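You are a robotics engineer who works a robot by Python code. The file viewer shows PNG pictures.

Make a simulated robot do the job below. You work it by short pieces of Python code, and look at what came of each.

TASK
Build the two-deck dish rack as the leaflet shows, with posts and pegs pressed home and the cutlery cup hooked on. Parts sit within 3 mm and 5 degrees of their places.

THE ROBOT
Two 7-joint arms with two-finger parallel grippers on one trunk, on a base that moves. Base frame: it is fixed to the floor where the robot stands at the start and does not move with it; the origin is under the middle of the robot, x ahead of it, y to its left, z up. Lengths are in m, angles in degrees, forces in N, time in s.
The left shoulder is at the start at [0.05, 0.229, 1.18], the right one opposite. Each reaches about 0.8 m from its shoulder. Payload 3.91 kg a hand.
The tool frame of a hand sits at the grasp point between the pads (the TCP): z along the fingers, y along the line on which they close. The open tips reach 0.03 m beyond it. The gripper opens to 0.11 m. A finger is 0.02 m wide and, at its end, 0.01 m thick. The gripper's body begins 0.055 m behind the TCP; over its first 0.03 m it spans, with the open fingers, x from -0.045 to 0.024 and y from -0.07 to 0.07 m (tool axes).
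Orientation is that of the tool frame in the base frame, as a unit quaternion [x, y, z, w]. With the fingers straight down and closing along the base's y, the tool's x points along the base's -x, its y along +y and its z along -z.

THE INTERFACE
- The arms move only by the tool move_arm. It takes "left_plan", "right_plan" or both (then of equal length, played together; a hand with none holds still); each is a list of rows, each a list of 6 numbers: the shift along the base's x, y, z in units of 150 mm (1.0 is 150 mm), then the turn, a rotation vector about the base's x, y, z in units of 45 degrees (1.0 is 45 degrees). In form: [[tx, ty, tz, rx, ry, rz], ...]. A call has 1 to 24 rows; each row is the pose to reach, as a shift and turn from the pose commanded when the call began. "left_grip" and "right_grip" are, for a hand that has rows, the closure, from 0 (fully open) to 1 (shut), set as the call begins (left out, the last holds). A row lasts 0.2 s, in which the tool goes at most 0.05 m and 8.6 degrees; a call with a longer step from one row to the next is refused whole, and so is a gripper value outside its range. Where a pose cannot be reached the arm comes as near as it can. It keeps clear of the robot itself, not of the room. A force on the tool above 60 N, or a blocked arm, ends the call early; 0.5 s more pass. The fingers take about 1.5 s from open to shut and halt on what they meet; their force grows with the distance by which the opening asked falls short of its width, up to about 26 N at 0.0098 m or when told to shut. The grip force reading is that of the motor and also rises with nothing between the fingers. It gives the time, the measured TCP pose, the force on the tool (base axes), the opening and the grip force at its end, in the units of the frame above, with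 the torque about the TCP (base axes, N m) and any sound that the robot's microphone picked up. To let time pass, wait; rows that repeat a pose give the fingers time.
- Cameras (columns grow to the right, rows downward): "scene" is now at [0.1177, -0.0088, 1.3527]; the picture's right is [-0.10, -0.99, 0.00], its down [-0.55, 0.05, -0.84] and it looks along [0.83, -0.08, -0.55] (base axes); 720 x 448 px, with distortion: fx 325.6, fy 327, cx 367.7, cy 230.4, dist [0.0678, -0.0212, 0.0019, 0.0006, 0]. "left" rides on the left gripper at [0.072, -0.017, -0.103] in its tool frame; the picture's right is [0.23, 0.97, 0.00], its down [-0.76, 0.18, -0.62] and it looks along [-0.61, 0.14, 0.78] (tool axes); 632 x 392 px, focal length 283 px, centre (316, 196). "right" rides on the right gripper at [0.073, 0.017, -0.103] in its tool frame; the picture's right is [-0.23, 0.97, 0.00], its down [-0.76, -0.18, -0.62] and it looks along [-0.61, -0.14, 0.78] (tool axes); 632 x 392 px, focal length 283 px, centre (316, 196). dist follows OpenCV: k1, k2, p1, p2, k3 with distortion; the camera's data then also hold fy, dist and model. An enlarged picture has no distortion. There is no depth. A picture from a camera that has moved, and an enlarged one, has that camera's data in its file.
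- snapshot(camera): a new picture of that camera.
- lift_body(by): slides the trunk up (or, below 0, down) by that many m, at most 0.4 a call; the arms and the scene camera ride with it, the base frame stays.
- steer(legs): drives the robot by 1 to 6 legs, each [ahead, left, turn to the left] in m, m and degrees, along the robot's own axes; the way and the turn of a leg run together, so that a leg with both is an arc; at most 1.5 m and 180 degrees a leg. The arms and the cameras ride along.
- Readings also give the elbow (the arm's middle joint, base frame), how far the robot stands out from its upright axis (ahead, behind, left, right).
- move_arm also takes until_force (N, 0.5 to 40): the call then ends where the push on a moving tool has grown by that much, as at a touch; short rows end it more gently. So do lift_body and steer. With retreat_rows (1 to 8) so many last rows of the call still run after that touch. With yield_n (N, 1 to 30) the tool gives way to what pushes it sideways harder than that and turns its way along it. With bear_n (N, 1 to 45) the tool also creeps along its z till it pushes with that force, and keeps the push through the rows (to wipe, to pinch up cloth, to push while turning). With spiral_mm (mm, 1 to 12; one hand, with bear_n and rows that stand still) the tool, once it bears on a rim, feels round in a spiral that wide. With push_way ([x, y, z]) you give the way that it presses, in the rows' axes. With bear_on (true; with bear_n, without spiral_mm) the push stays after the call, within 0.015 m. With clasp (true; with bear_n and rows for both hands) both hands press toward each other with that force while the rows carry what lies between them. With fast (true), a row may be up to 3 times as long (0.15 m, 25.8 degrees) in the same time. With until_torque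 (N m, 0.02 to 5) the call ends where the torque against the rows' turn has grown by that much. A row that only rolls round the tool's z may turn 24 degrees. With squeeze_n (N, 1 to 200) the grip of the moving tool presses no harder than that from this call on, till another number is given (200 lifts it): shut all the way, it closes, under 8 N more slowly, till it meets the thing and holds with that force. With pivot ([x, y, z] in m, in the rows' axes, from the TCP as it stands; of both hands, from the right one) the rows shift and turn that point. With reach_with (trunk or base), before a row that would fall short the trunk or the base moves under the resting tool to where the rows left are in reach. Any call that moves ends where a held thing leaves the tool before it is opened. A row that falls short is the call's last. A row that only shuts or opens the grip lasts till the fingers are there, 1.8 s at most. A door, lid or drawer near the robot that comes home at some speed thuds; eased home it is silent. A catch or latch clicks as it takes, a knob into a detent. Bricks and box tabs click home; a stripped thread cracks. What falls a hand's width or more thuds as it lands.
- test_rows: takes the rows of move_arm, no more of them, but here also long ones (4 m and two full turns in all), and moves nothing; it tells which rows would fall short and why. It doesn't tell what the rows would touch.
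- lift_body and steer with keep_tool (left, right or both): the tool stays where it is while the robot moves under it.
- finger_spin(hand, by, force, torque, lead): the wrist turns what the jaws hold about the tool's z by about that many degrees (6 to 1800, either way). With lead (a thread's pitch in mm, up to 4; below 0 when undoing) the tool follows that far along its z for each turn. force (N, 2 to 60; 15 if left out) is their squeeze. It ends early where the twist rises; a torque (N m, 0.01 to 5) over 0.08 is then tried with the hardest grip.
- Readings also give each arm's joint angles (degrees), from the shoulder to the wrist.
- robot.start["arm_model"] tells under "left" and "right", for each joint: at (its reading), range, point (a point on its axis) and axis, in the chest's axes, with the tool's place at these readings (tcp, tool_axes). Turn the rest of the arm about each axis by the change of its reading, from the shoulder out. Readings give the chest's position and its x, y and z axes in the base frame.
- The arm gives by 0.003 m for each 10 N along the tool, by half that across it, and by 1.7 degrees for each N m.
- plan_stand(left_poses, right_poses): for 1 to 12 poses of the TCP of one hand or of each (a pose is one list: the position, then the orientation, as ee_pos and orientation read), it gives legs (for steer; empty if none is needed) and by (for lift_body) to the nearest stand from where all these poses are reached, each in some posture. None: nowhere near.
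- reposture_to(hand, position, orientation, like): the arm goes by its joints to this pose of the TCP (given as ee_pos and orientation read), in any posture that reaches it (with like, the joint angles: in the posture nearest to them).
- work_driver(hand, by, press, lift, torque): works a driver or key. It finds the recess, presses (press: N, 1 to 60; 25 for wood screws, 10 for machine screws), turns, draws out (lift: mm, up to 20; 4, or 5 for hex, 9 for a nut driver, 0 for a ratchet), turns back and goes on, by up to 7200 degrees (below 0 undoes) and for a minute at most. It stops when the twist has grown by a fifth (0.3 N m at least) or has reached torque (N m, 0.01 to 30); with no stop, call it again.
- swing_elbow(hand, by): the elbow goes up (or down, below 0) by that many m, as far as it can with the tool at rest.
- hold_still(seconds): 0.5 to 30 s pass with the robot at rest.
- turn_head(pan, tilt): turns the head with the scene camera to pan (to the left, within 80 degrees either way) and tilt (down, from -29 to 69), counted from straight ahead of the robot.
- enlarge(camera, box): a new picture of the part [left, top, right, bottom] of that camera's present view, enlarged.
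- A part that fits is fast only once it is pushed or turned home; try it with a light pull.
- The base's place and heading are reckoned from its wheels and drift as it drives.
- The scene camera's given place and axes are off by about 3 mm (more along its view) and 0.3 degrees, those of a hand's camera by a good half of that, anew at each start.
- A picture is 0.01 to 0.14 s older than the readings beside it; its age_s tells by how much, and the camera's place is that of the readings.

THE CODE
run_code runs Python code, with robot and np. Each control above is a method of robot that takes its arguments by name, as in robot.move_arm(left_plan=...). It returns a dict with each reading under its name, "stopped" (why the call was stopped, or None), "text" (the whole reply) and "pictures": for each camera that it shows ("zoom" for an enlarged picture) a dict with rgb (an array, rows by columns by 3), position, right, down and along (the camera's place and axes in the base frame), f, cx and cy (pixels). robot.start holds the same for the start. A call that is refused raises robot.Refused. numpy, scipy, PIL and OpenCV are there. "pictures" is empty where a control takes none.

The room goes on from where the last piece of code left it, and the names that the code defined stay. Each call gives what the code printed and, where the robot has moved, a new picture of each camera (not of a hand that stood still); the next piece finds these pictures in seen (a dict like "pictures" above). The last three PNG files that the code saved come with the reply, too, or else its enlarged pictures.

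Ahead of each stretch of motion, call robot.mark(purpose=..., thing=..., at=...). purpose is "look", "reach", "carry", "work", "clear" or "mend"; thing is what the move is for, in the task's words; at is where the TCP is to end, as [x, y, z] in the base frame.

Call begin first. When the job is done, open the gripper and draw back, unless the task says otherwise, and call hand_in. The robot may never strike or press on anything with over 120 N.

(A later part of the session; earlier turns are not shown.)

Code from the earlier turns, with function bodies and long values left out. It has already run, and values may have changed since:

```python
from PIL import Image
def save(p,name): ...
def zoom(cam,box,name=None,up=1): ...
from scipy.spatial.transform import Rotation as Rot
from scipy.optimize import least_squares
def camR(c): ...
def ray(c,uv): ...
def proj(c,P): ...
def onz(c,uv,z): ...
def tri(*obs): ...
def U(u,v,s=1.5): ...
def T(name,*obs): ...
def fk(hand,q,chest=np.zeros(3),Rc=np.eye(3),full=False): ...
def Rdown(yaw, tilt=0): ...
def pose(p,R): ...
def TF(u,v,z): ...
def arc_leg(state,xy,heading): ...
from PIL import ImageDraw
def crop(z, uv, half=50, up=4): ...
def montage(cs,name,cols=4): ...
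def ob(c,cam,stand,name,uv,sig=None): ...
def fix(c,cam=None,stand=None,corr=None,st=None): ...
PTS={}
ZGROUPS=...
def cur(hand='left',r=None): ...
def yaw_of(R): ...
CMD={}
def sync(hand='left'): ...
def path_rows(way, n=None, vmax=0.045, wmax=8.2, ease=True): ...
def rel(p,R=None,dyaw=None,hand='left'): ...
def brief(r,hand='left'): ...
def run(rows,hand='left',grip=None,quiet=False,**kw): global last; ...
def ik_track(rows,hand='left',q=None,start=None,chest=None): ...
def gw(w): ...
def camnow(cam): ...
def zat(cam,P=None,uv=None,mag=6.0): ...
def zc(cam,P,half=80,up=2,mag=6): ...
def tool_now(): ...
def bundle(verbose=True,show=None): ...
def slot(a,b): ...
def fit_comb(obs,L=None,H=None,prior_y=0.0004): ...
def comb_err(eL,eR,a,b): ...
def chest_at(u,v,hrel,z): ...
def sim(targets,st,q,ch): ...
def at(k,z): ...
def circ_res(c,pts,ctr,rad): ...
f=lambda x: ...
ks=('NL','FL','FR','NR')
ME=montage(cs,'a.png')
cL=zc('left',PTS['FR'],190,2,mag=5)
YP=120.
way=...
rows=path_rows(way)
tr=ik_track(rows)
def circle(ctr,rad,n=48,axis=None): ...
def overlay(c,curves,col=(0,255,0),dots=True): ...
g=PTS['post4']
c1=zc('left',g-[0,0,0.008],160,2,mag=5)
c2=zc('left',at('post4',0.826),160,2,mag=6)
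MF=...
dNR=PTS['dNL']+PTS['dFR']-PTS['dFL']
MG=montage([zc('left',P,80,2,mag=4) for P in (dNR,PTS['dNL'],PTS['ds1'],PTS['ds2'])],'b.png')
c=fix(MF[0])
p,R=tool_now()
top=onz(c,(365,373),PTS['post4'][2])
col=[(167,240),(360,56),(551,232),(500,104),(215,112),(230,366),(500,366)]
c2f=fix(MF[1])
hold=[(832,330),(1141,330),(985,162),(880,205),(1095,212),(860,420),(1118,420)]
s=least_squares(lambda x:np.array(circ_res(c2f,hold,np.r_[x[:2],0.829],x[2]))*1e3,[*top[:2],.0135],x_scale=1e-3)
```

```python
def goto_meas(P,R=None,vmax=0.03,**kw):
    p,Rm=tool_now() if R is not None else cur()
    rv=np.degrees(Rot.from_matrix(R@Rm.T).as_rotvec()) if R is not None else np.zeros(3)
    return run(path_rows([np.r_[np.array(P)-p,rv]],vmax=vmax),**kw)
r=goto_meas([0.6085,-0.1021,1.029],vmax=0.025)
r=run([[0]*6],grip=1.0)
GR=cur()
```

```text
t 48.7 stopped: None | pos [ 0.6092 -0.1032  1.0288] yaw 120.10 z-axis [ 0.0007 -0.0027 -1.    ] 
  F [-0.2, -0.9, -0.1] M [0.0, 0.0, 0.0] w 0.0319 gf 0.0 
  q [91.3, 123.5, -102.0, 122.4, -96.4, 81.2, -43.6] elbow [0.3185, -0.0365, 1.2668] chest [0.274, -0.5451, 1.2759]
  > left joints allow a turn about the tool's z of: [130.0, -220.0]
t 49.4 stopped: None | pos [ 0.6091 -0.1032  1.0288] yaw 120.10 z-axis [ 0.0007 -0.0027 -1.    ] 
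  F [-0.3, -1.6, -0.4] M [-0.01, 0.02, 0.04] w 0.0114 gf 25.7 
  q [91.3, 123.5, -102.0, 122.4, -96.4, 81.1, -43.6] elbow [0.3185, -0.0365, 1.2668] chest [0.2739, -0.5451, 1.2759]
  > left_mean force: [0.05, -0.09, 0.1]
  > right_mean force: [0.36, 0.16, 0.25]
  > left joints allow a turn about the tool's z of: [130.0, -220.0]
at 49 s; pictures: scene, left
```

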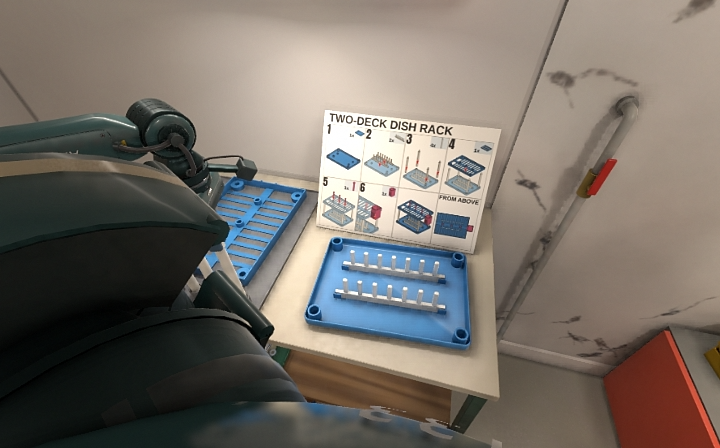

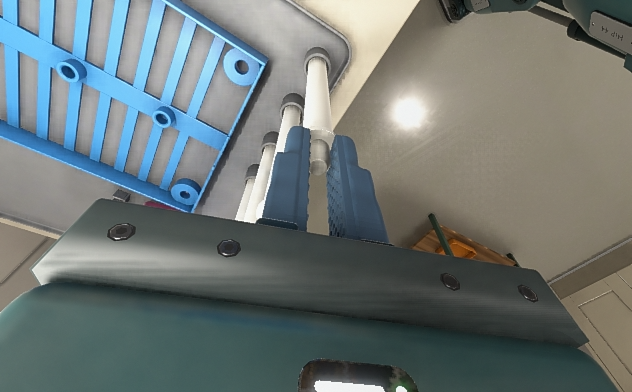

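```python
p=CMD['left'][0];g=PTS['FR'];R=Rdown(YP)
way=[rel(p+[0,0,0.04],R=R),rel(p+[0.006,-0.025,0.08],R=R),rel(TF(0.66,-0.42,1.12),R=R),rel(TF(0.782,-0.65,1.118),R=R),rel([g[0],g[1],1.092],R=R),rel([g[0],g[1],1.066],R=R)]
rows=path_rows(way,vmax=0.042);print(len(rows))
print(robot.test_rows(left_plan=rows.tolist())['text'])
robot.mark(purpose='carry',thing='first post',at=[g[0],g[1],1.03])
r=run(rows)
def post_views(k,name='a.png',Lp=0.227,rs=0.0083,ro=0.0125):
    p,R=tool_now();b=p+R@[0,0,Lp];S=PTS[k]
    cs=[zc(cam,(b+S)/2,160 if cam=='left' else 107,2 if cam=='left' else 3) for cam in('left','scene')]
    cs[1]['rgb']=cs[1]['rgb'][:640,:640]
    return montage([overlay(overlay(c,[circle(S,ro,24)]),[circle(b,rs,24)],col=(255,0,0)) for c in cs],name,2)
MV=post_views('FR')
```

```text
17
every row is in reach
t 53.2 stopped: None | pos [ 0.9322 -0.4794  1.0665] yaw 120.10 z-axis [ 0.0007 -0.0027 -1.    ] 
  F [0.3, -1.0, -0.2] M [0.02, -0.01, 0.01] w 0.0114 gf 26.4 
  q [85.3, 29.2, -85.8, 54.4, -94.4, 89.1, -18.0] elbow [0.6962, -0.2942, 1.2616] chest [0.2746, -0.5452, 1.2843]
  > left joints allow a turn about the tool's z of: [150.0, -190.0]
at 53 s; pictures: scene, left, a.png
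```

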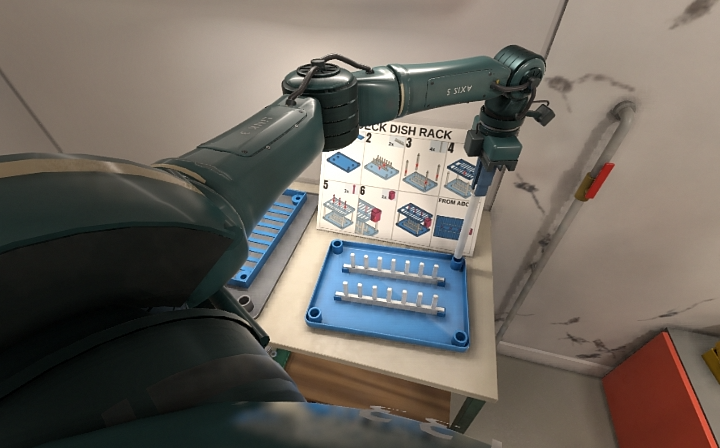

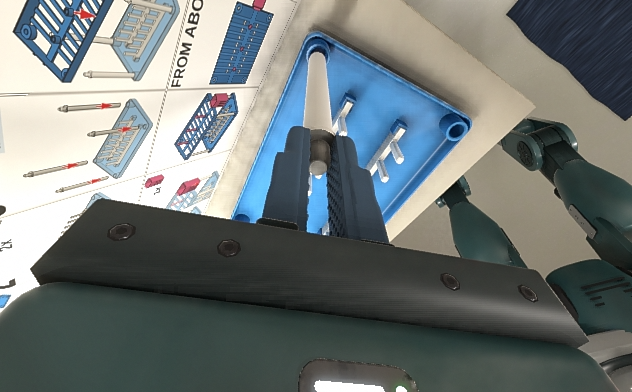

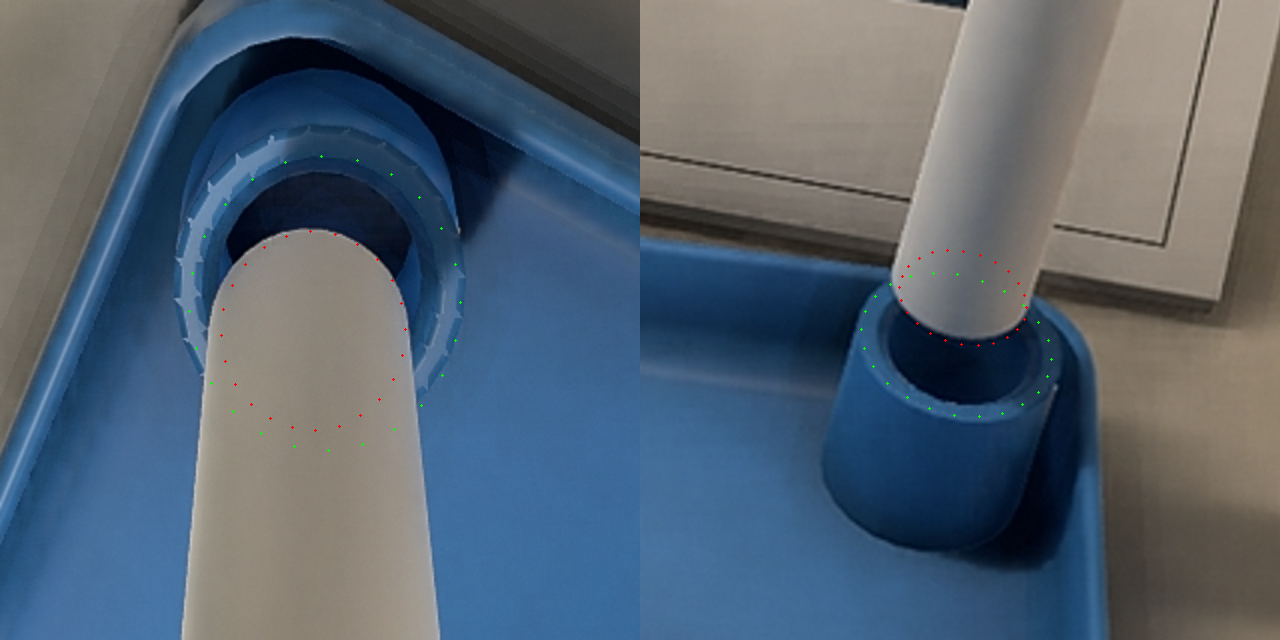

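```python
def rel_fit(MV,S,sock,foot,r0=0.0087,rs=None):
    cs=[]
    for c,pts in zip(MV,sock):
        c=fix(c)
        s=least_squares(lambda x:np.array(circ_res(c,pts,np.r_[x[:2],S[2]],x[2]))*1e3,[*S[:2],.013],x_scale=1e-3)
        print(c['cam'],'socket off',((s.x[:2]-S[:2])*1e3).round(2),'r %.2f'%(s.x[2]*1e3),'res',np.abs(s.fun).max().round(2))
        c['position']=c['position']-np.r_[s.x[:2]-S[:2],0];cs.append(c)
    f=lambda x:np.r_[np.concatenate([circ_res(c,pts,x[:3],x[3]) for c,pts in zip(cs,foot)])*1e3,(x[3]-r0)*1e3*(10 if rs else .3)]
    s=least_squares(f,[*S[:2],S[2]+.01,r0],x_scale=1e-3)
    e=s.x[:3]-S;print('foot - socket mm',(e*1e3).round(2),'r %.2f'%(s.x[3]*1e3),'res',np.abs(s.fun).max().round(2))
    return e
e=rel_fit(MV,PTS['FR'],
 [[(175,275),(182,230),(210,180),(270,135),(320,124),(390,145),(440,195),(466,280),(455,350),(425,395),(185,340)],[(858,335),(870,380),(905,410),(965,423),(1025,410),(1058,375),(1060,345),(1040,303),(875,295)]],
 [[(212,310),(230,265),(270,238),(312,228),(360,243),(395,278),(409,320)],[(891,275),(900,305),(930,330),(968,339),(1005,333),(1028,312)]])
print(CMD['left'][0],cur()[0],tool_now()[1][:,2])
```

```text
left socket off [ 1.38 -0.84] r 13.44 res 0.16
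scene socket off [-0.1 -0.3] r 13.68 res 0.89
foot - socket mm [-0.39  1.93 11.38] r 9.07 res 0.21
[ 0.9321 -0.4803  1.066 ] [ 0.9322 -0.4794  1.0665] [ 0.0023  0.     -1.    ]
at 53 s; pictures: none, as the robot has not moved
```

```python
def insert(e,depth,hyst=0.6,until=6,step=0.005,gap=0.003):
    p,R=cur();want=p-e;want[2]=p[2]
    d=want-p+hyst*(p-CMD['left'][0]);d[2]=0
    h=e[2]-gap
    zs=[h*0.5,h];ks=[0.7,1]
    z=h
    while z<e[2]+depth-1e-9:
        z=min(z+step,e[2]+depth);zs.append(z);ks.append(1)
    r=run([np.r_[(d*k+[0,0,-z])/.15,0,0,0] for k,z in zip(ks,zs)],until_force=until)
    p2=cur()[0];print('below rim mm %.1f'%((p[2]-p2[2]-e[2])*1e3),'xy off wanted',((p2-want)[:2]*1e3).round(2))
    return r
r=insert(e,0.032)
MV=post_views('FR')
```

```text
t 55.9 stopped: stopped in row 9 (left hand): the force on the tool changed by as much as was asked; the commanded pose now lies on the row's line, as far along as the tool got | pos [ 0.9343 -0.4828  1.0287] yaw 120.16 z-axis [ 0.0007 -0.0027 -1.    ] 
  F [-1.2, -1.2, 0.7] M [-0.04, 0.02, 0.04] w 0.0114 gf 26.1 
  q [81.8, 27.9, -86.5, 51.9, -95.4, 85.2, -19.0] elbow [0.6939, -0.3045, 1.2439] chest [0.2744, -0.5451, 1.2842]
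  > left joints allow a turn about the tool's z of: [150.0, -190.0]
  > heard: snap
  > stopped in row 9 (left hand): the force on the tool changed by as much as was asked; the commanded pose now lies on the row's line, as far along as the tool got
below rim mm 26.4 xy off wanted [ 1.71 -1.47]
at 56 s; pictures: scene, left, a.png
```

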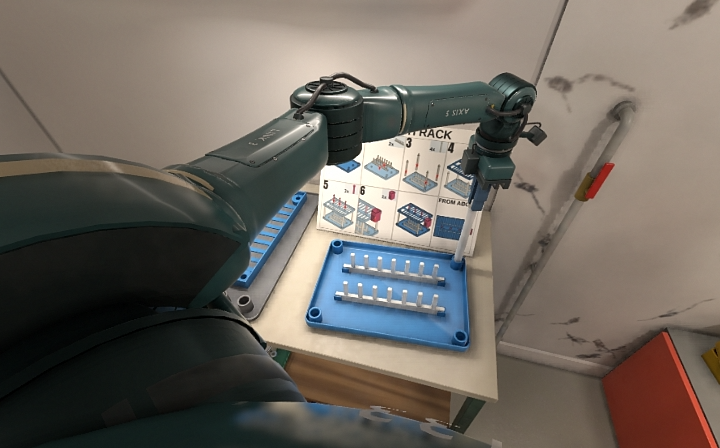

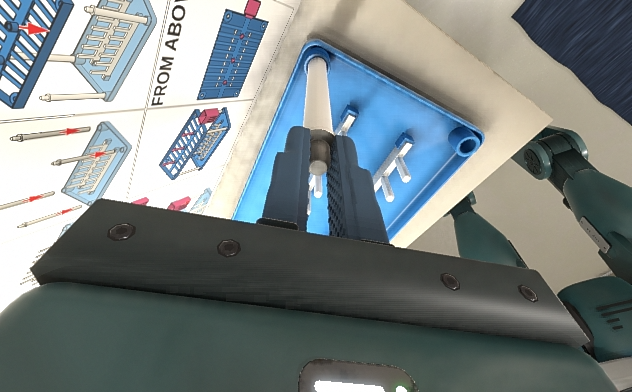

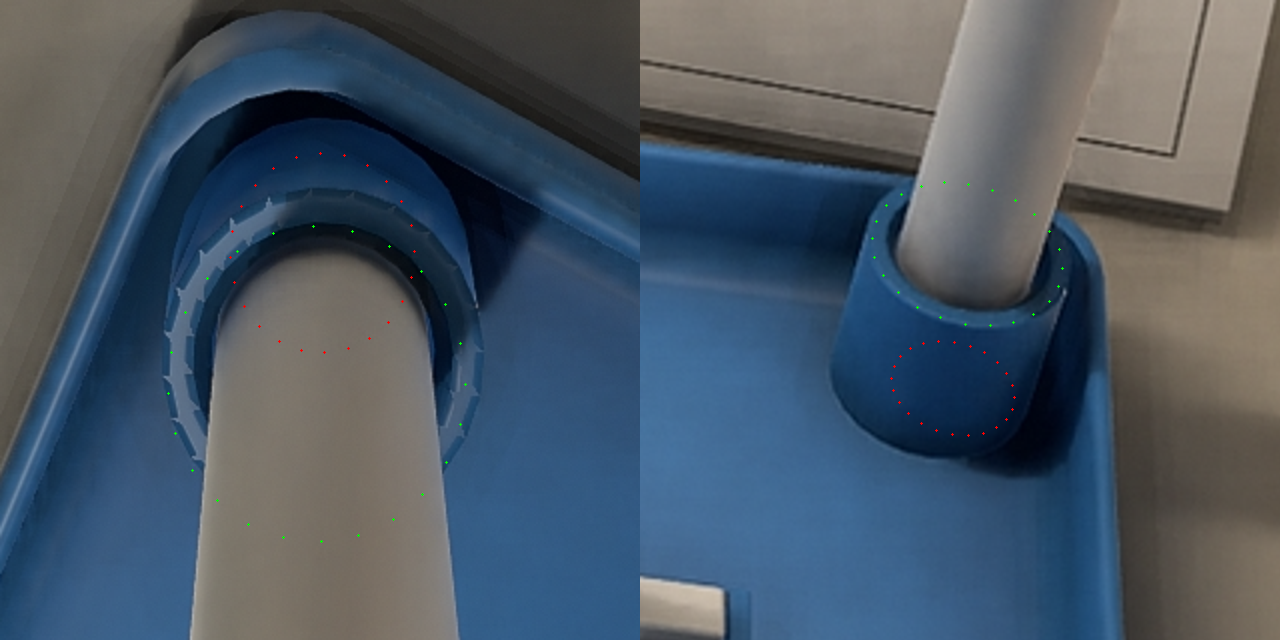

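```python
robot.mark(purpose='work',thing='first post',at=list(cur()[0]))
r=run([[0]*6]*2,bear_n=18)
z1=cur()[0][2]
r=run([[0,0,z/.15,0,0,0] for z in(0.001,0.002,0.003)],until_force=3)
```

```text
t 56.8 stopped: None | pos [ 0.9342 -0.4829  1.0286] yaw 120.00 z-axis [ 0.0052 -0.003  -1.    ] 
  F [-0.6, 0.0, 14.6] M [0.1, 0.04, -0.03] w 0.0114 gf 26.4 
  q [81.7, 27.8, -86.4, 51.7, -95.6, 84.9, -19.2] elbow [0.6939, -0.3045, 1.2439] chest [0.2732, -0.5464, 1.2855]
  > left_mean force: [-0.26, -0.28, 9.49]
  > right_mean force: [-0.26, 0.17, 0.22]
  > left joints allow a turn about the tool's z of: [150.0, -190.0]
t 57.6 stopped: None | pos [ 0.9344 -0.4828  1.0286] yaw 120.00 z-axis [ 0.0052 -0.003  -1.    ] 
  F [-1.2, 0.0, 9.1] M [-0.04, 0.06, -0.01] w 0.0114 gf 26.6 
  q [81.7, 27.9, -86.4, 51.8, -95.5, 84.9, -19.2] elbow [0.6939, -0.3045, 1.2439] chest [0.2737, -0.5464, 1.2853]
  > left joints allow a turn about the tool's z of: [150.0, -190.0]
at 58 s; pictures: scene
```

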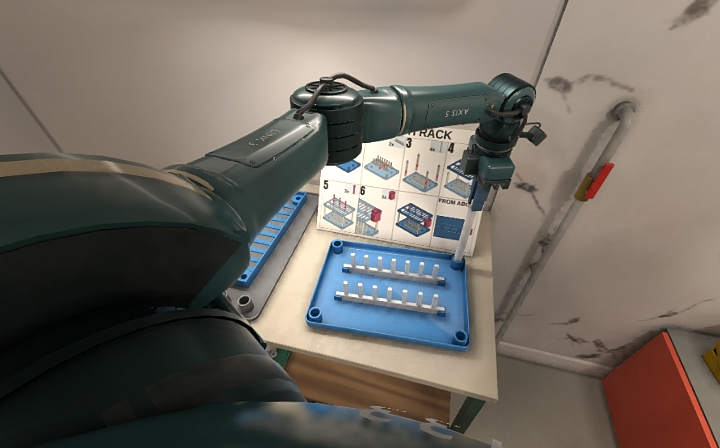

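```python
def leave_and_go(way_fn,force_z,w=0.032,vmax=0.044):
    # ease the push while the fingers open, then one flowing path
    p,R=cur();CMD['left']=(p-[0,0,max(force_z,0)/1830],R)
    up=max(force_z,0)/1830
    first=[[0,0,up*k/.15,0,0,0] for k in(0.6,1,1)]
    p0,R0=CMD['left'];CMD['left']=(p,R)
    rows=path_rows(way_fn(p),vmax=vmax);rows[:,2]+=up/.15
    CMD['left']=(p0,R0)
    return run(np.vstack([first,rows]),grip=gw(w))
R=Rdown(YP);g=PTS['post3']
robot.mark(purpose='reach',thing='second post',at=list(at('post3',1.029)))
r=leave_and_go(lambda p:[rel(p+[0,0,0.028],R=R),rel(p+[-0.015,0.02,0.052],R=R),rel([g[0]+0.02,g[1]-0.025,1.08],R=R),rel([g[0],g[1],1.058],R=R)],9.1)
def pin_view(k,name='a.png'):
    g=PTS[k];c1=zc('left',g-[0,0,0.008],160,2,mag=5);c2=zc('left',at(k,0.826),160,2,mag=6)
    return montage([overlay(c1,[circle(g,.0046,24),circle(g-[0,0,.0175],.012,36)]),overlay(c2,[circle(at(k,0.829),.014,24)])],name,2)
MF=pin_view('post3');print(CMD['left'][0])
```

```text
t 62.5 stopped: None | pos [ 0.5941 -0.0469  1.0546] yaw 120.10 z-axis [ 0.0003  0.0045 -1.    ] 
  F [0.1, -0.3, -0.1] M [0.04, 0.01, 0.01] w 0.0315 gf 0.1 
  q [81.3, 127.5, -94.6, 115.4, -90.3, 77.4, -55.3] elbow [0.3032, -0.0435, 1.3111] chest [0.2743, -0.545, 1.2858]
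  > left joints allow a turn about the tool's z of: [110.0, -220.0]
[ 0.5959 -0.0485  1.058 ]
at 63 s; pictures: scene, left, a.png
```

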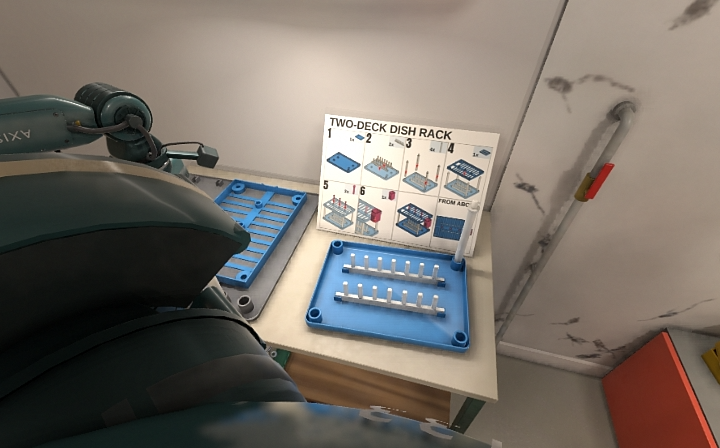

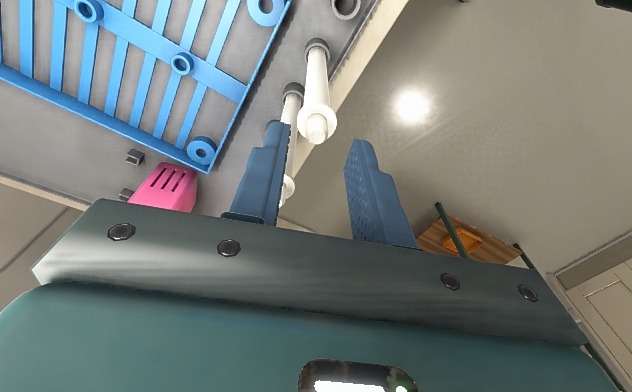

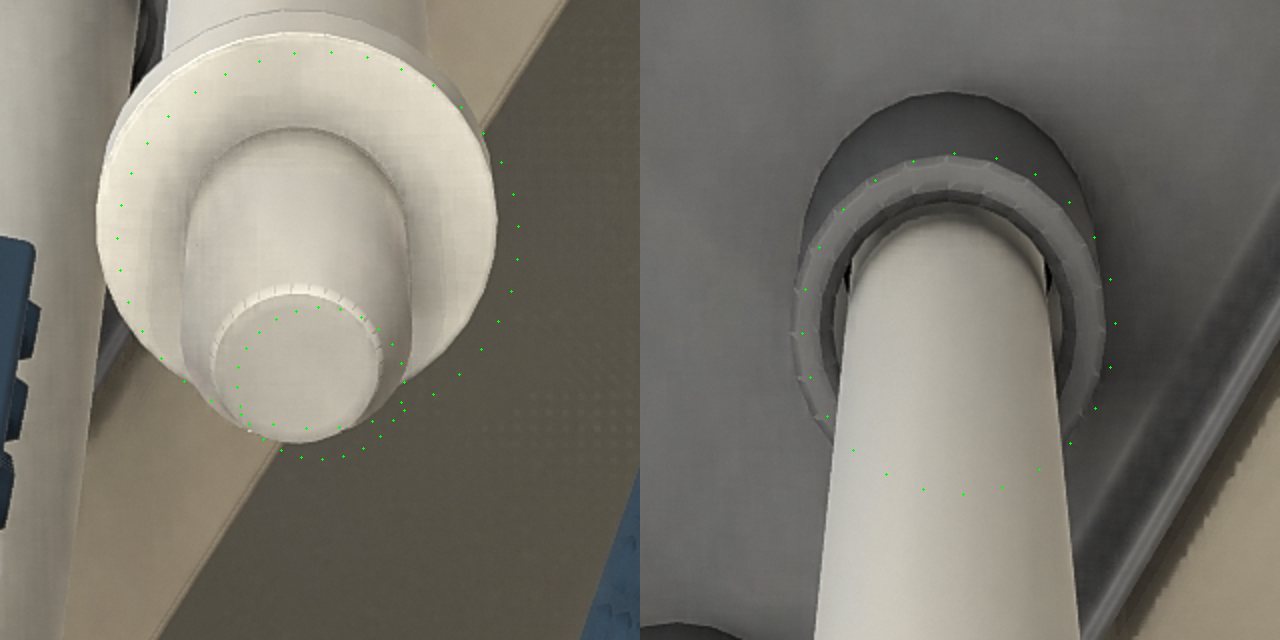

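```python
def grip_post(k,uv,hy=(0.0007,-0.0010),z=1.029):
    top=onz(fix(MF[0]),uv,PTS[k][2]);print('top',top,'was',PTS[k])
    p,R=cur();CMD['left']=(p+np.r_[hy,0],CMD['left'][1])
    r=run(path_rows([rel(np.r_[top[:2],z],dyaw=0)],vmax=0.022),quiet=True)
    print('at',cur()[0],r['stopped'])
    r=run([[0]*6],grip=1.0)
    return r
r=grip_post('post3',(297,367))
```

```text
top [ 0.5976 -0.0484  1.0151] was [ 0.5959 -0.0485  1.0151]
at [ 0.5975 -0.0483  1.029 ] None
t 64.2 stopped: None | pos [ 0.5974 -0.0483  1.0291] yaw 120.10 z-axis [-0.0015  0.0055 -1.    ] 
  F [0.3, -0.5, -0.2] M [0.01, 0.0, 0.0] w 0.0117 gf 25.8 
  q [80.7, 125.5, -98.9, 114.2, -92.0, 72.9, -54.6] elbow [0.3117, -0.0408, 1.31] chest [0.2742, -0.5451, 1.2858]
  > left_mean force: [-0.27, -0.06, -0.31]
  > right_mean force: [-0.09, 0.18, -0.03]
  > left joints allow a turn about the tool's z of: [110.0, -220.0]
at 64 s; pictures: scene, left
```

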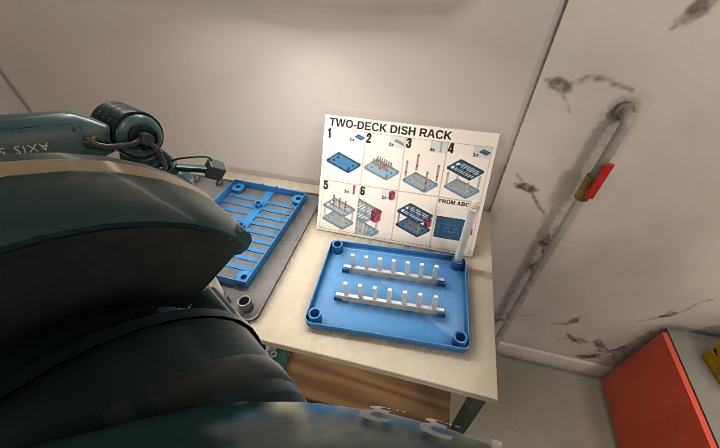

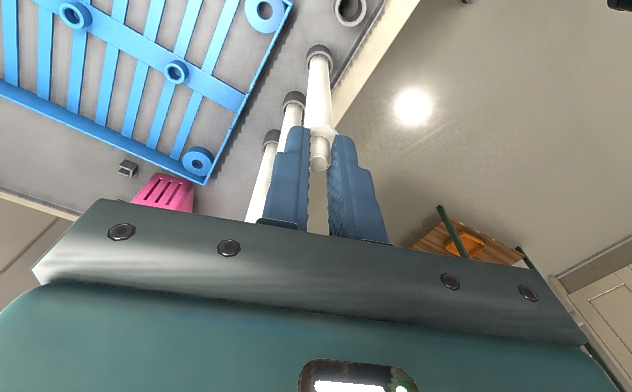

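```python
CMD['left']=(CMD['left'][0],tool_now()[1])
p=CMD['left'][0];g=PTS['NR']+[0.0006,-0.0008,0];R=Rdown(YP)
way=[rel(p+[0,0,0.04],R=R),rel(p+[0.006,-0.025,0.066],R=R),rel([g[0]-0.008,g[1]+0.03,1.095],R=R),rel([g[0],g[1],1.078],R=R),rel([g[0],g[1],1.064],R=R)]
rows=path_rows(way,vmax=0.042);print(len(rows))
print(robot.test_rows(left_plan=rows.tolist())['text'])
robot.mark(purpose='carry',thing='second post',at=[g[0],g[1],1.029])
r=run(rows)
def post_views(k,name='a.png',Lp=0.2245,rs=0.009,ro=0.0135):
    p,R=tool_now();b=p+R@[0,0,Lp];S=PTS[k]
    cs=[zc(cam,(b+S)/2,160 if cam=='left' else 107,2 if cam=='left' else 3) for cam in('left','scene')]
    cs[1]['rgb']=cs[1]['rgb'][:640,:640]
    return montage([overlay(overlay(c,[circle(S,ro,24)]),[circle(b,rs,24)],col=(255,0,0)) for c in cs],name,2)
MV=post_views('NR');print(CMD['left'][0])
```

```text
16
every row is in reach
t 67.9 stopped: None | pos [ 0.74   -0.5402  1.0654] yaw 120.10 z-axis [ 0.0003  0.0045 -1.    ] 
  F [0.0, 0.3, -0.2] M [0.0, -0.02, -0.03] w 0.0117 gf 26.0 
  q [80.8, 38.1, -84.1, 104.2, -96.9, 92.2, 22.5] elbow [0.6832, -0.247, 1.2459] chest [0.2742, -0.5452, 1.2858]
  > left joints allow a turn about the tool's z of: [190.0, -150.0]
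[ 0.7413 -0.5402  1.064 ]
at 68 s; pictures: scene, left, a.png
```

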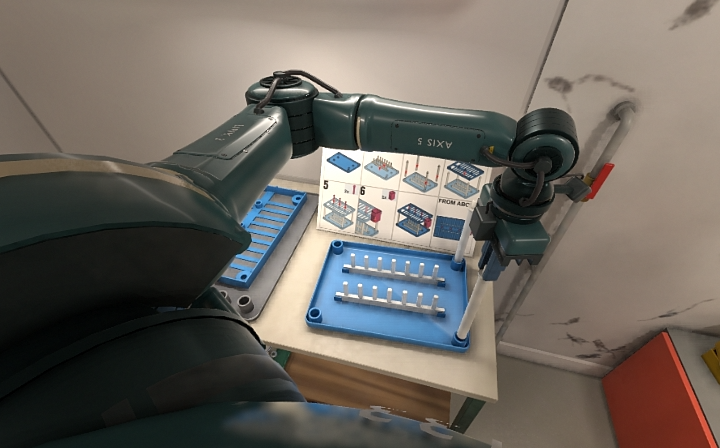

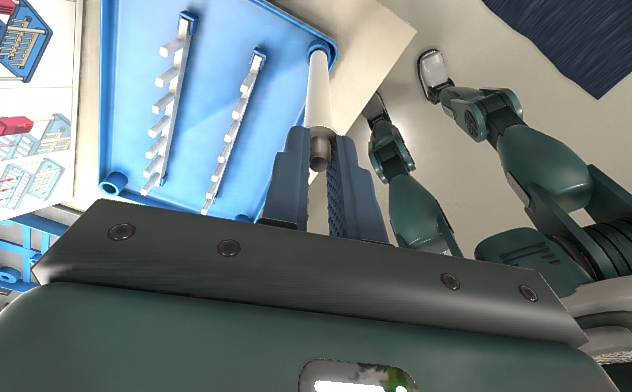

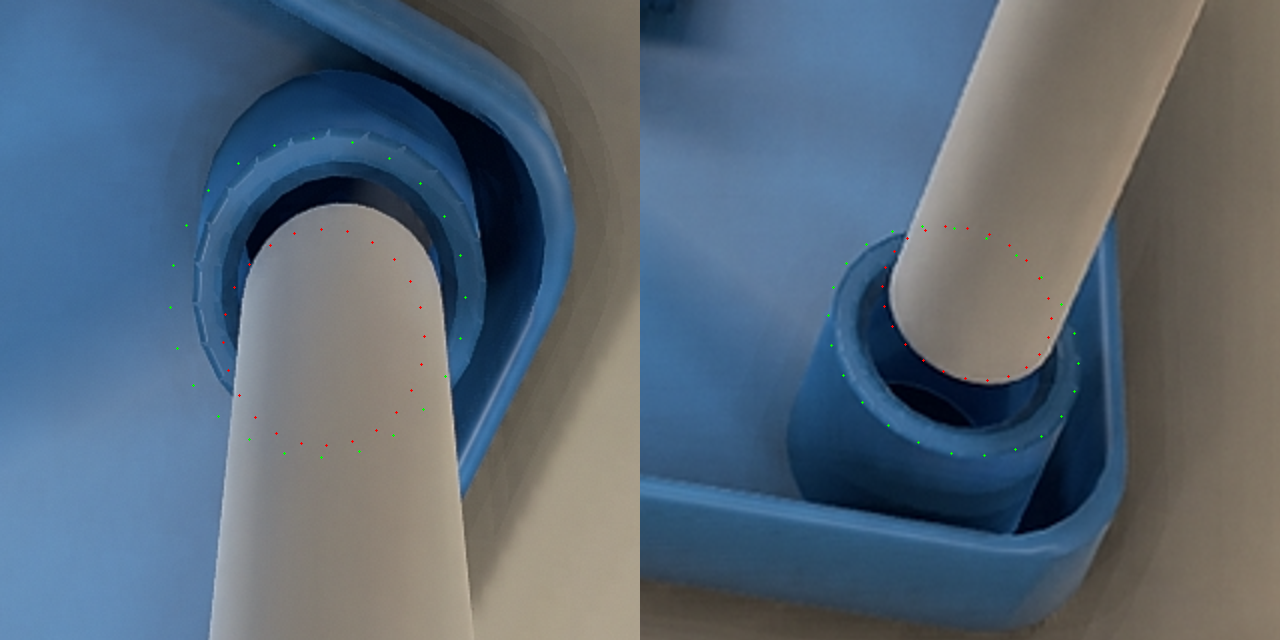

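```python
e=rel_fit(MV,PTS['NR'],
 [[(193,290),(200,240),(230,185),(280,143),(340,130),(405,148),(460,200),(487,285),(478,345),(455,390),(205,350)],[(832,315),(848,262),(890,236),(845,365),(885,420),(945,453),(1000,455),(1055,425),(1080,375),(1072,332)]],
 [[(243,290),(258,250),(290,219),(345,203),(392,218),(425,250),(441,295)],[(890,290),(900,330),(935,365),(985,384),(1030,372),(1051,348)]],rs=True,r0=0.009)
assert np.linalg.norm(e[:2])<0.003
```

```text
left socket off [-1.02 -1.89] r 13.42 res 0.13
scene socket off [ 0.   -0.25] r 13.35 res 0.38
foot - socket mm [ 0.08 -0.29  8.14] r 9.00 res 0.18
at 68 s; pictures: none, as the robot has not moved
```

```python
robot.mark(purpose='work',thing='second post',at=list(at('NR',1.029)))
r=insert(e,0.040,until=14)
```

```text
t 70.6 stopped: stopped in row 11 (left hand): the force on the tool changed by as much as was asked; the commanded pose now lies on the row's line, as far along as the tool got | pos [ 0.7404 -0.5397  1.0295] yaw 120.00 z-axis [-0.0007  0.0027 -1.    ] 
  F [-0.1, -0.2, -1.6] M [-0.04, 0.04, -0.07] w 0.0118 gf 25.9 
  q [77.3, 38.2, -85.9, 103.4, -100.5, 88.7, 21.8] elbow [0.6803, -0.2457, 1.23] chest [0.2741, -0.5451, 1.2856]
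  > left joints allow a turn about the tool's z of: [190.0, -150.0]
  > heard: snap
  > stopped in row 11 (left hand): the force on the tool changed by as much as was asked; the commanded pose now lies on the row's line, as far along as the tool got
below rim mm 27.8 xy off wanted [0.48 0.21]
at 71 s; pictures: scene, left
```

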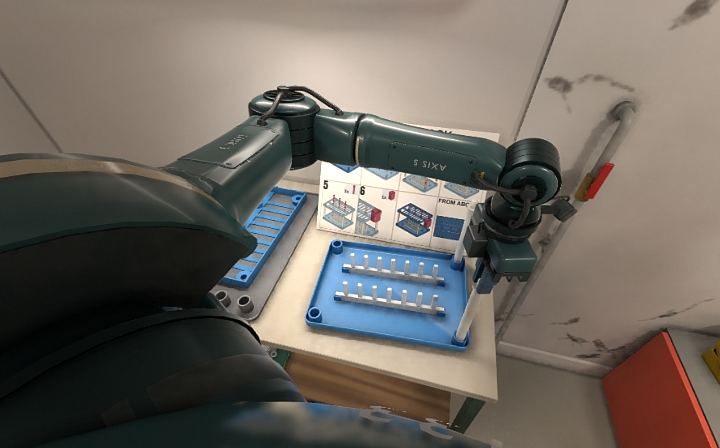

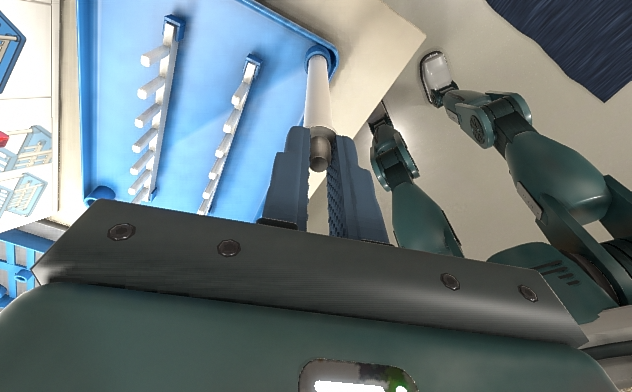

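```python
def release(thing,w=0.032):
    robot.mark(purpose='clear',thing=thing,at=list(cur()[0]+[0,0,0.04]))
    r=run([[0]*6],grip=gw(w),quiet=True);print('opened',r['left_gripper_width'],r['stopped'],r['left_force'])
    CMD['left']=(CMD['left'][0],tool_now()[1])
release('second post')
p=CMD['left'][0];R=Rdown(YP);g=PTS['post2']+[0.001,0,0]
robot.mark(purpose='reach',thing='third post',at=list(at('post2',1.029)))
r=run(path_rows([rel(p+[0,0,0.028],R=R),rel(p+[-0.007,0.025,0.05],R=R),rel([g[0]+0.008,g[1]-0.03,1.078],R=R),rel([g[0],g[1],1.058],R=R)],vmax=0.044))
MF=pin_view('post2');print(CMD['left'][0])
```

```text
opened 0.0316 None [-0.1, 0.1, -0.1]
t 75.6 stopped: None | pos [0.5835 0.0055 1.06  ] yaw 120.41 z-axis [ 0. -0. -1.] 
  F [-1.2, 0.0, 0.2] M [0.02, 0.01, 0.0] w 0.0316 gf 0.0 
  q [77.4, 128.7, -92.9, 106.0, -85.7, 75.6, -66.3] elbow [0.2993, -0.0474, 1.3206] chest [0.2748, -0.5466, 1.2841]
  > left joints allow a turn about the tool's z of: [100.0, -240.0]
[0.5843 0.0052 1.058 ]
at 76 s; pictures: scene, left, a.png
```

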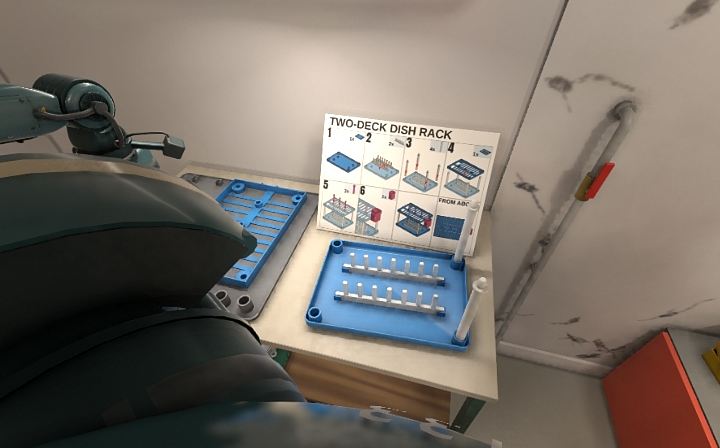

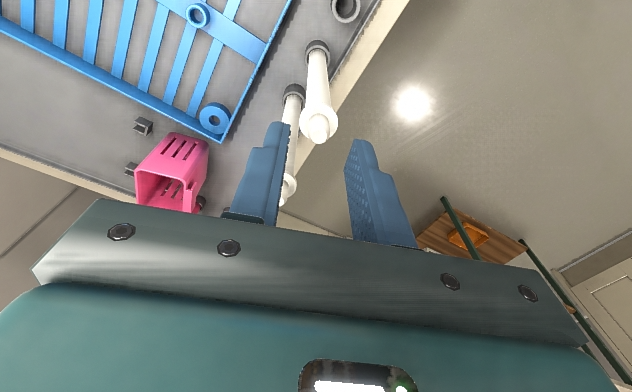

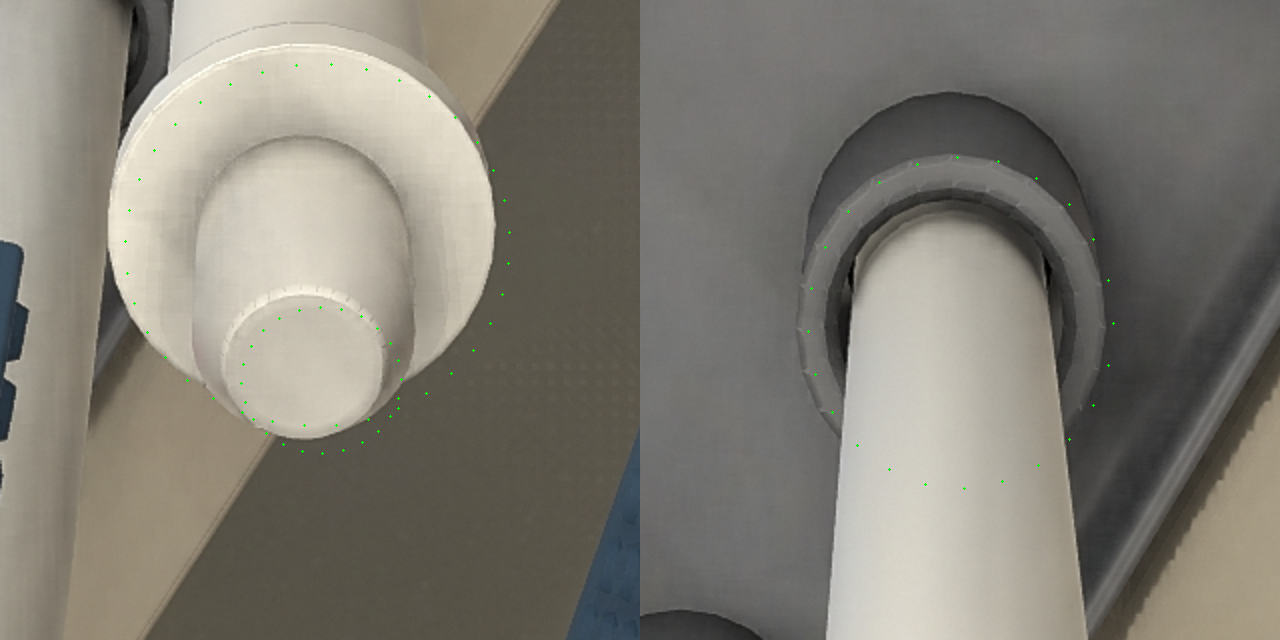

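```python
Zcup1=zoom('left',[110,120,250,220],'c.png',2);Zcup1['cam']='left'
r=grip_post('post2',(305,366),hy=(0.0006,-0.0006))
assert 0.0105<r['left_gripper_width']<0.0125
CMD['left']=(CMD['left'][0],tool_now()[1])
p=CMD['left'][0];g=PTS['FL']+[0.0006,-0.0008,0];R=Rdown(YP)
way=[rel(p+[0,0,0.04],R=R),rel(p+[0.016,-0.02,0.066],R=R),rel([g[0]-0.025,g[1]+0.02,1.095],R=R),rel([g[0],g[1],1.078],R=R),rel([g[0],g[1],1.064],R=R)]
rows=path_rows(way,vmax=0.042);print(len(rows))
print(robot.test_rows(left_plan=rows.tolist())['text'])
robot.mark(purpose='carry',thing='third post',at=[g[0],g[1],1.029])
r=run(rows)
MV=post_views('FL');print(CMD['left'][0])
```

```text
top [0.5846 0.0052 1.0151] was [0.5833 0.0052 1.0151]
at [0.5849 0.0063 1.0277] None
t 77.3 stopped: None | pos [0.5848 0.0058 1.0289] yaw 120.41 z-axis [ 0.001   0.0017 -1.    ] 
  F [-0.5, 0.1, 1.5] M [0.01, -0.01, -0.06] w 0.0116 gf 26.1 
  q [78.1, 127.1, -98.3, 105.1, -87.5, 71.0, -65.7] elbow [0.302, -0.0448, 1.3147] chest [0.2756, -0.5445, 1.2829]
  > left_mean force: [-0.08, 0.13, 0.95]
  > right_mean force: [0.26, 0.0, 0.23]
  > left joints allow a turn about the tool's z of: [100.0, -240.0]
12
every row is in reach
t 80.2 stopped: None | pos [ 0.8437 -0.1935  1.063 ] yaw 120.00 z-axis [-0.001  -0.0017 -1.    ] 
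  F [-0.1, 0.0, -1.4] M [-0.02, 0.02, 0.04] w 0.0116 gf 26.0 
  q [76.5, 75.8, -79.2, 84.3, -93.0, 87.5, -34.9] elbow [0.567, -0.085, 1.2645] chest [0.2748, -0.5456, 1.2864]
  > left joints allow a turn about the tool's z of: [130.0, -200.0]
[ 0.8443 -0.1949  1.064 ]
at 80 s; pictures: scene, left, c.png, a.png
```

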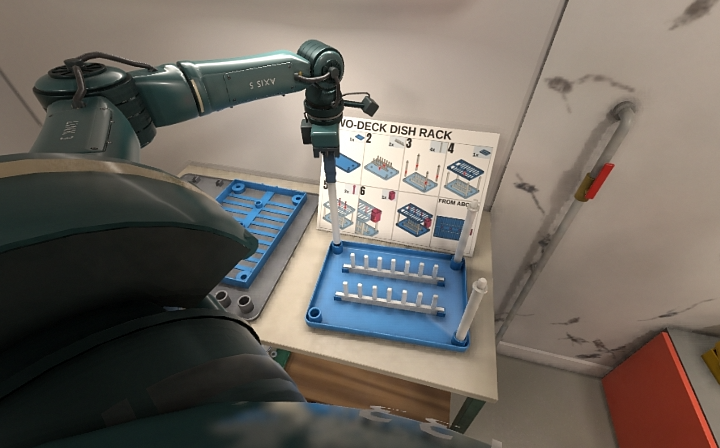

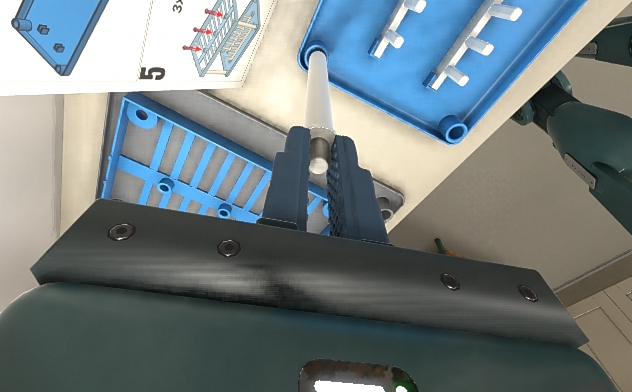

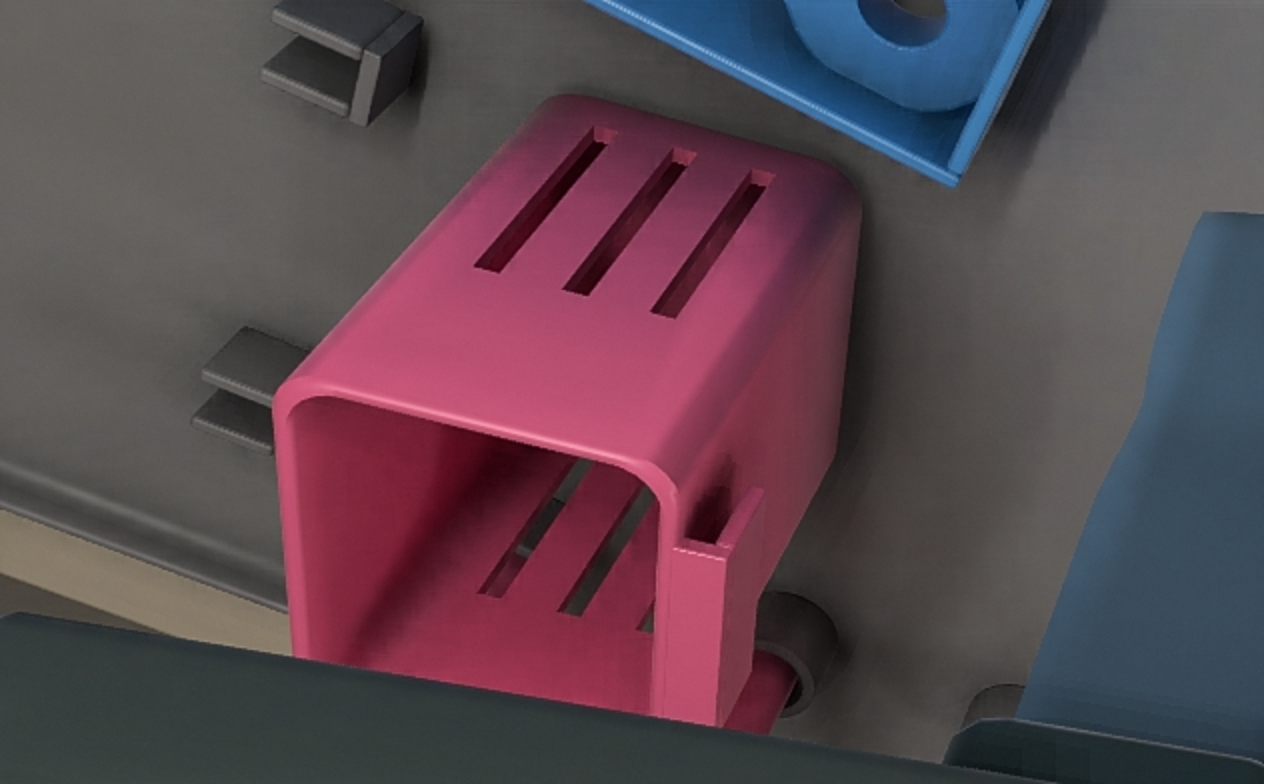

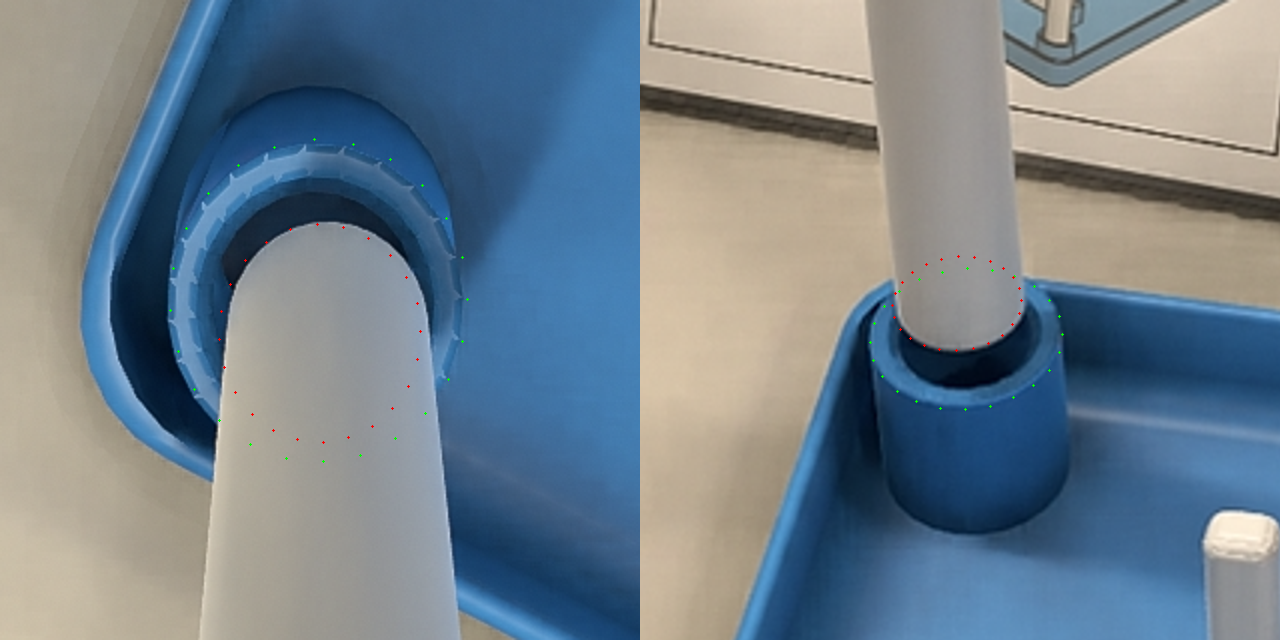

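```python
e=rel_fit(MV,PTS['FL'],
 [[(168,300),(178,245),(205,197),(265,153),(320,143),(385,163),(435,210),(462,295),(455,350),(440,383),(180,365),(215,418)],[(870,340),(880,375),(910,398),(955,409),(1005,399),(1045,373),(1061,335),(1052,300),(885,300)]],
 [[(228,310),(243,270),(275,238),(330,221),(378,236),(412,268),(428,312)],[(897,308),(906,332),(930,347),(958,351),(995,343),(1018,323),(1024,300)]],rs=True,r0=0.009)
assert np.linalg.norm(e[:2])<0.003
robot.mark(purpose='work',thing='third post',at=list(at('FL',1.029)))
r=insert(e,0.040,until=14)
```

```text
left socket off [0.22 0.33] r 13.33 res 0.07
scene socket off [0.29 0.36] r 13.62 res 0.23
foot - socket mm [-1.06 -0.5   7.89] r 9.00 res 0.17
t 82.9 stopped: stopped in row 11 (left hand): the force on the tool changed by as much as was asked; the commanded pose now lies on the row's line, as far along as the tool got | pos [ 0.845  -0.1919  1.028 ] yaw 119.84 z-axis [-0.001  -0.0017 -1.    ] 
  F [-0.7, -0.8, -1.7] M [-0.03, 0.02, -0.02] w 0.0116 gf 26.2 
  q [72.6, 74.9, -80.1, 82.7, -93.4, 82.5, -35.7] elbow [0.5673, -0.0853, 1.2595] chest [0.2747, -0.5457, 1.2862]
  > left joints allow a turn about the tool's z of: [130.0, -200.0]
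  > heard: snap
  > stopped in row 11 (left hand): the force on the tool changed by as much as was asked; the commanded pose now lies on the row's line, as far along as the tool got
below rim mm 27.1 xy off wanted [0.24 1.1 ]
at 83 s; pictures: scene, left
```

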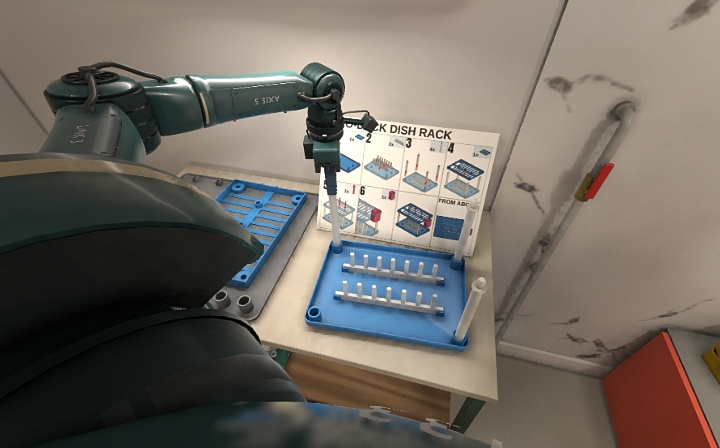

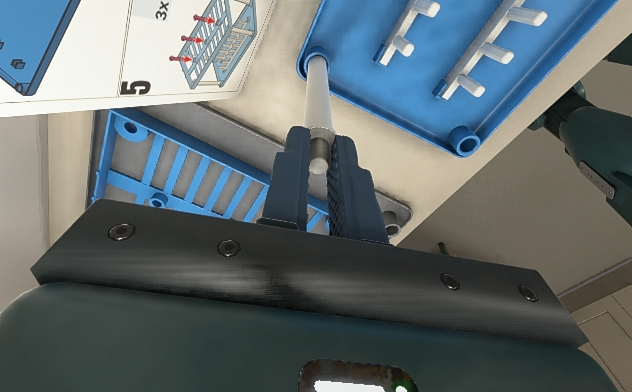

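```python
release('third post')
p=CMD['left'][0];R=Rdown(YP);g=PTS['post1']+[0.001,0,0]
robot.mark(purpose='reach',thing='fourth post',at=list(at('post1',1.029)))
r=run(path_rows([rel(p+[0,0,0.028],R=R),rel(p+[-0.018,0.017,0.05],R=R),rel([g[0]+0.022,g[1]-0.02,1.078],R=R),rel([g[0],g[1],1.058],R=R)],vmax=0.044))
MF=pin_view('post1');print(CMD['left'][0])
Zcup2=zoom('left',[130,85,270,205],'c.png',2);Zcup2['cam']='left'
```

```text
opened 0.0319 None [-0.2, -0.2, 0.0]
t 86.3 stopped: None | pos [0.5724 0.0598 1.0611] yaw 120.25 z-axis [-0.001  -0.0017 -1.    ] 
  F [0.3, 0.2, -0.6] M [0.03, 0.01, 0.0] w 0.0319 gf 0.0 
  q [76.9, 128.1, -93.8, 95.0, -82.8, 75.4, -77.0] elbow [0.3025, -0.0436, 1.3212] chest [0.2747, -0.5455, 1.2864]
  > left joints allow a turn about the tool's z of: [90.0, -250.0]
[0.5718 0.059  1.058 ]
at 86 s; pictures: scene, left, a.png, c.png
```

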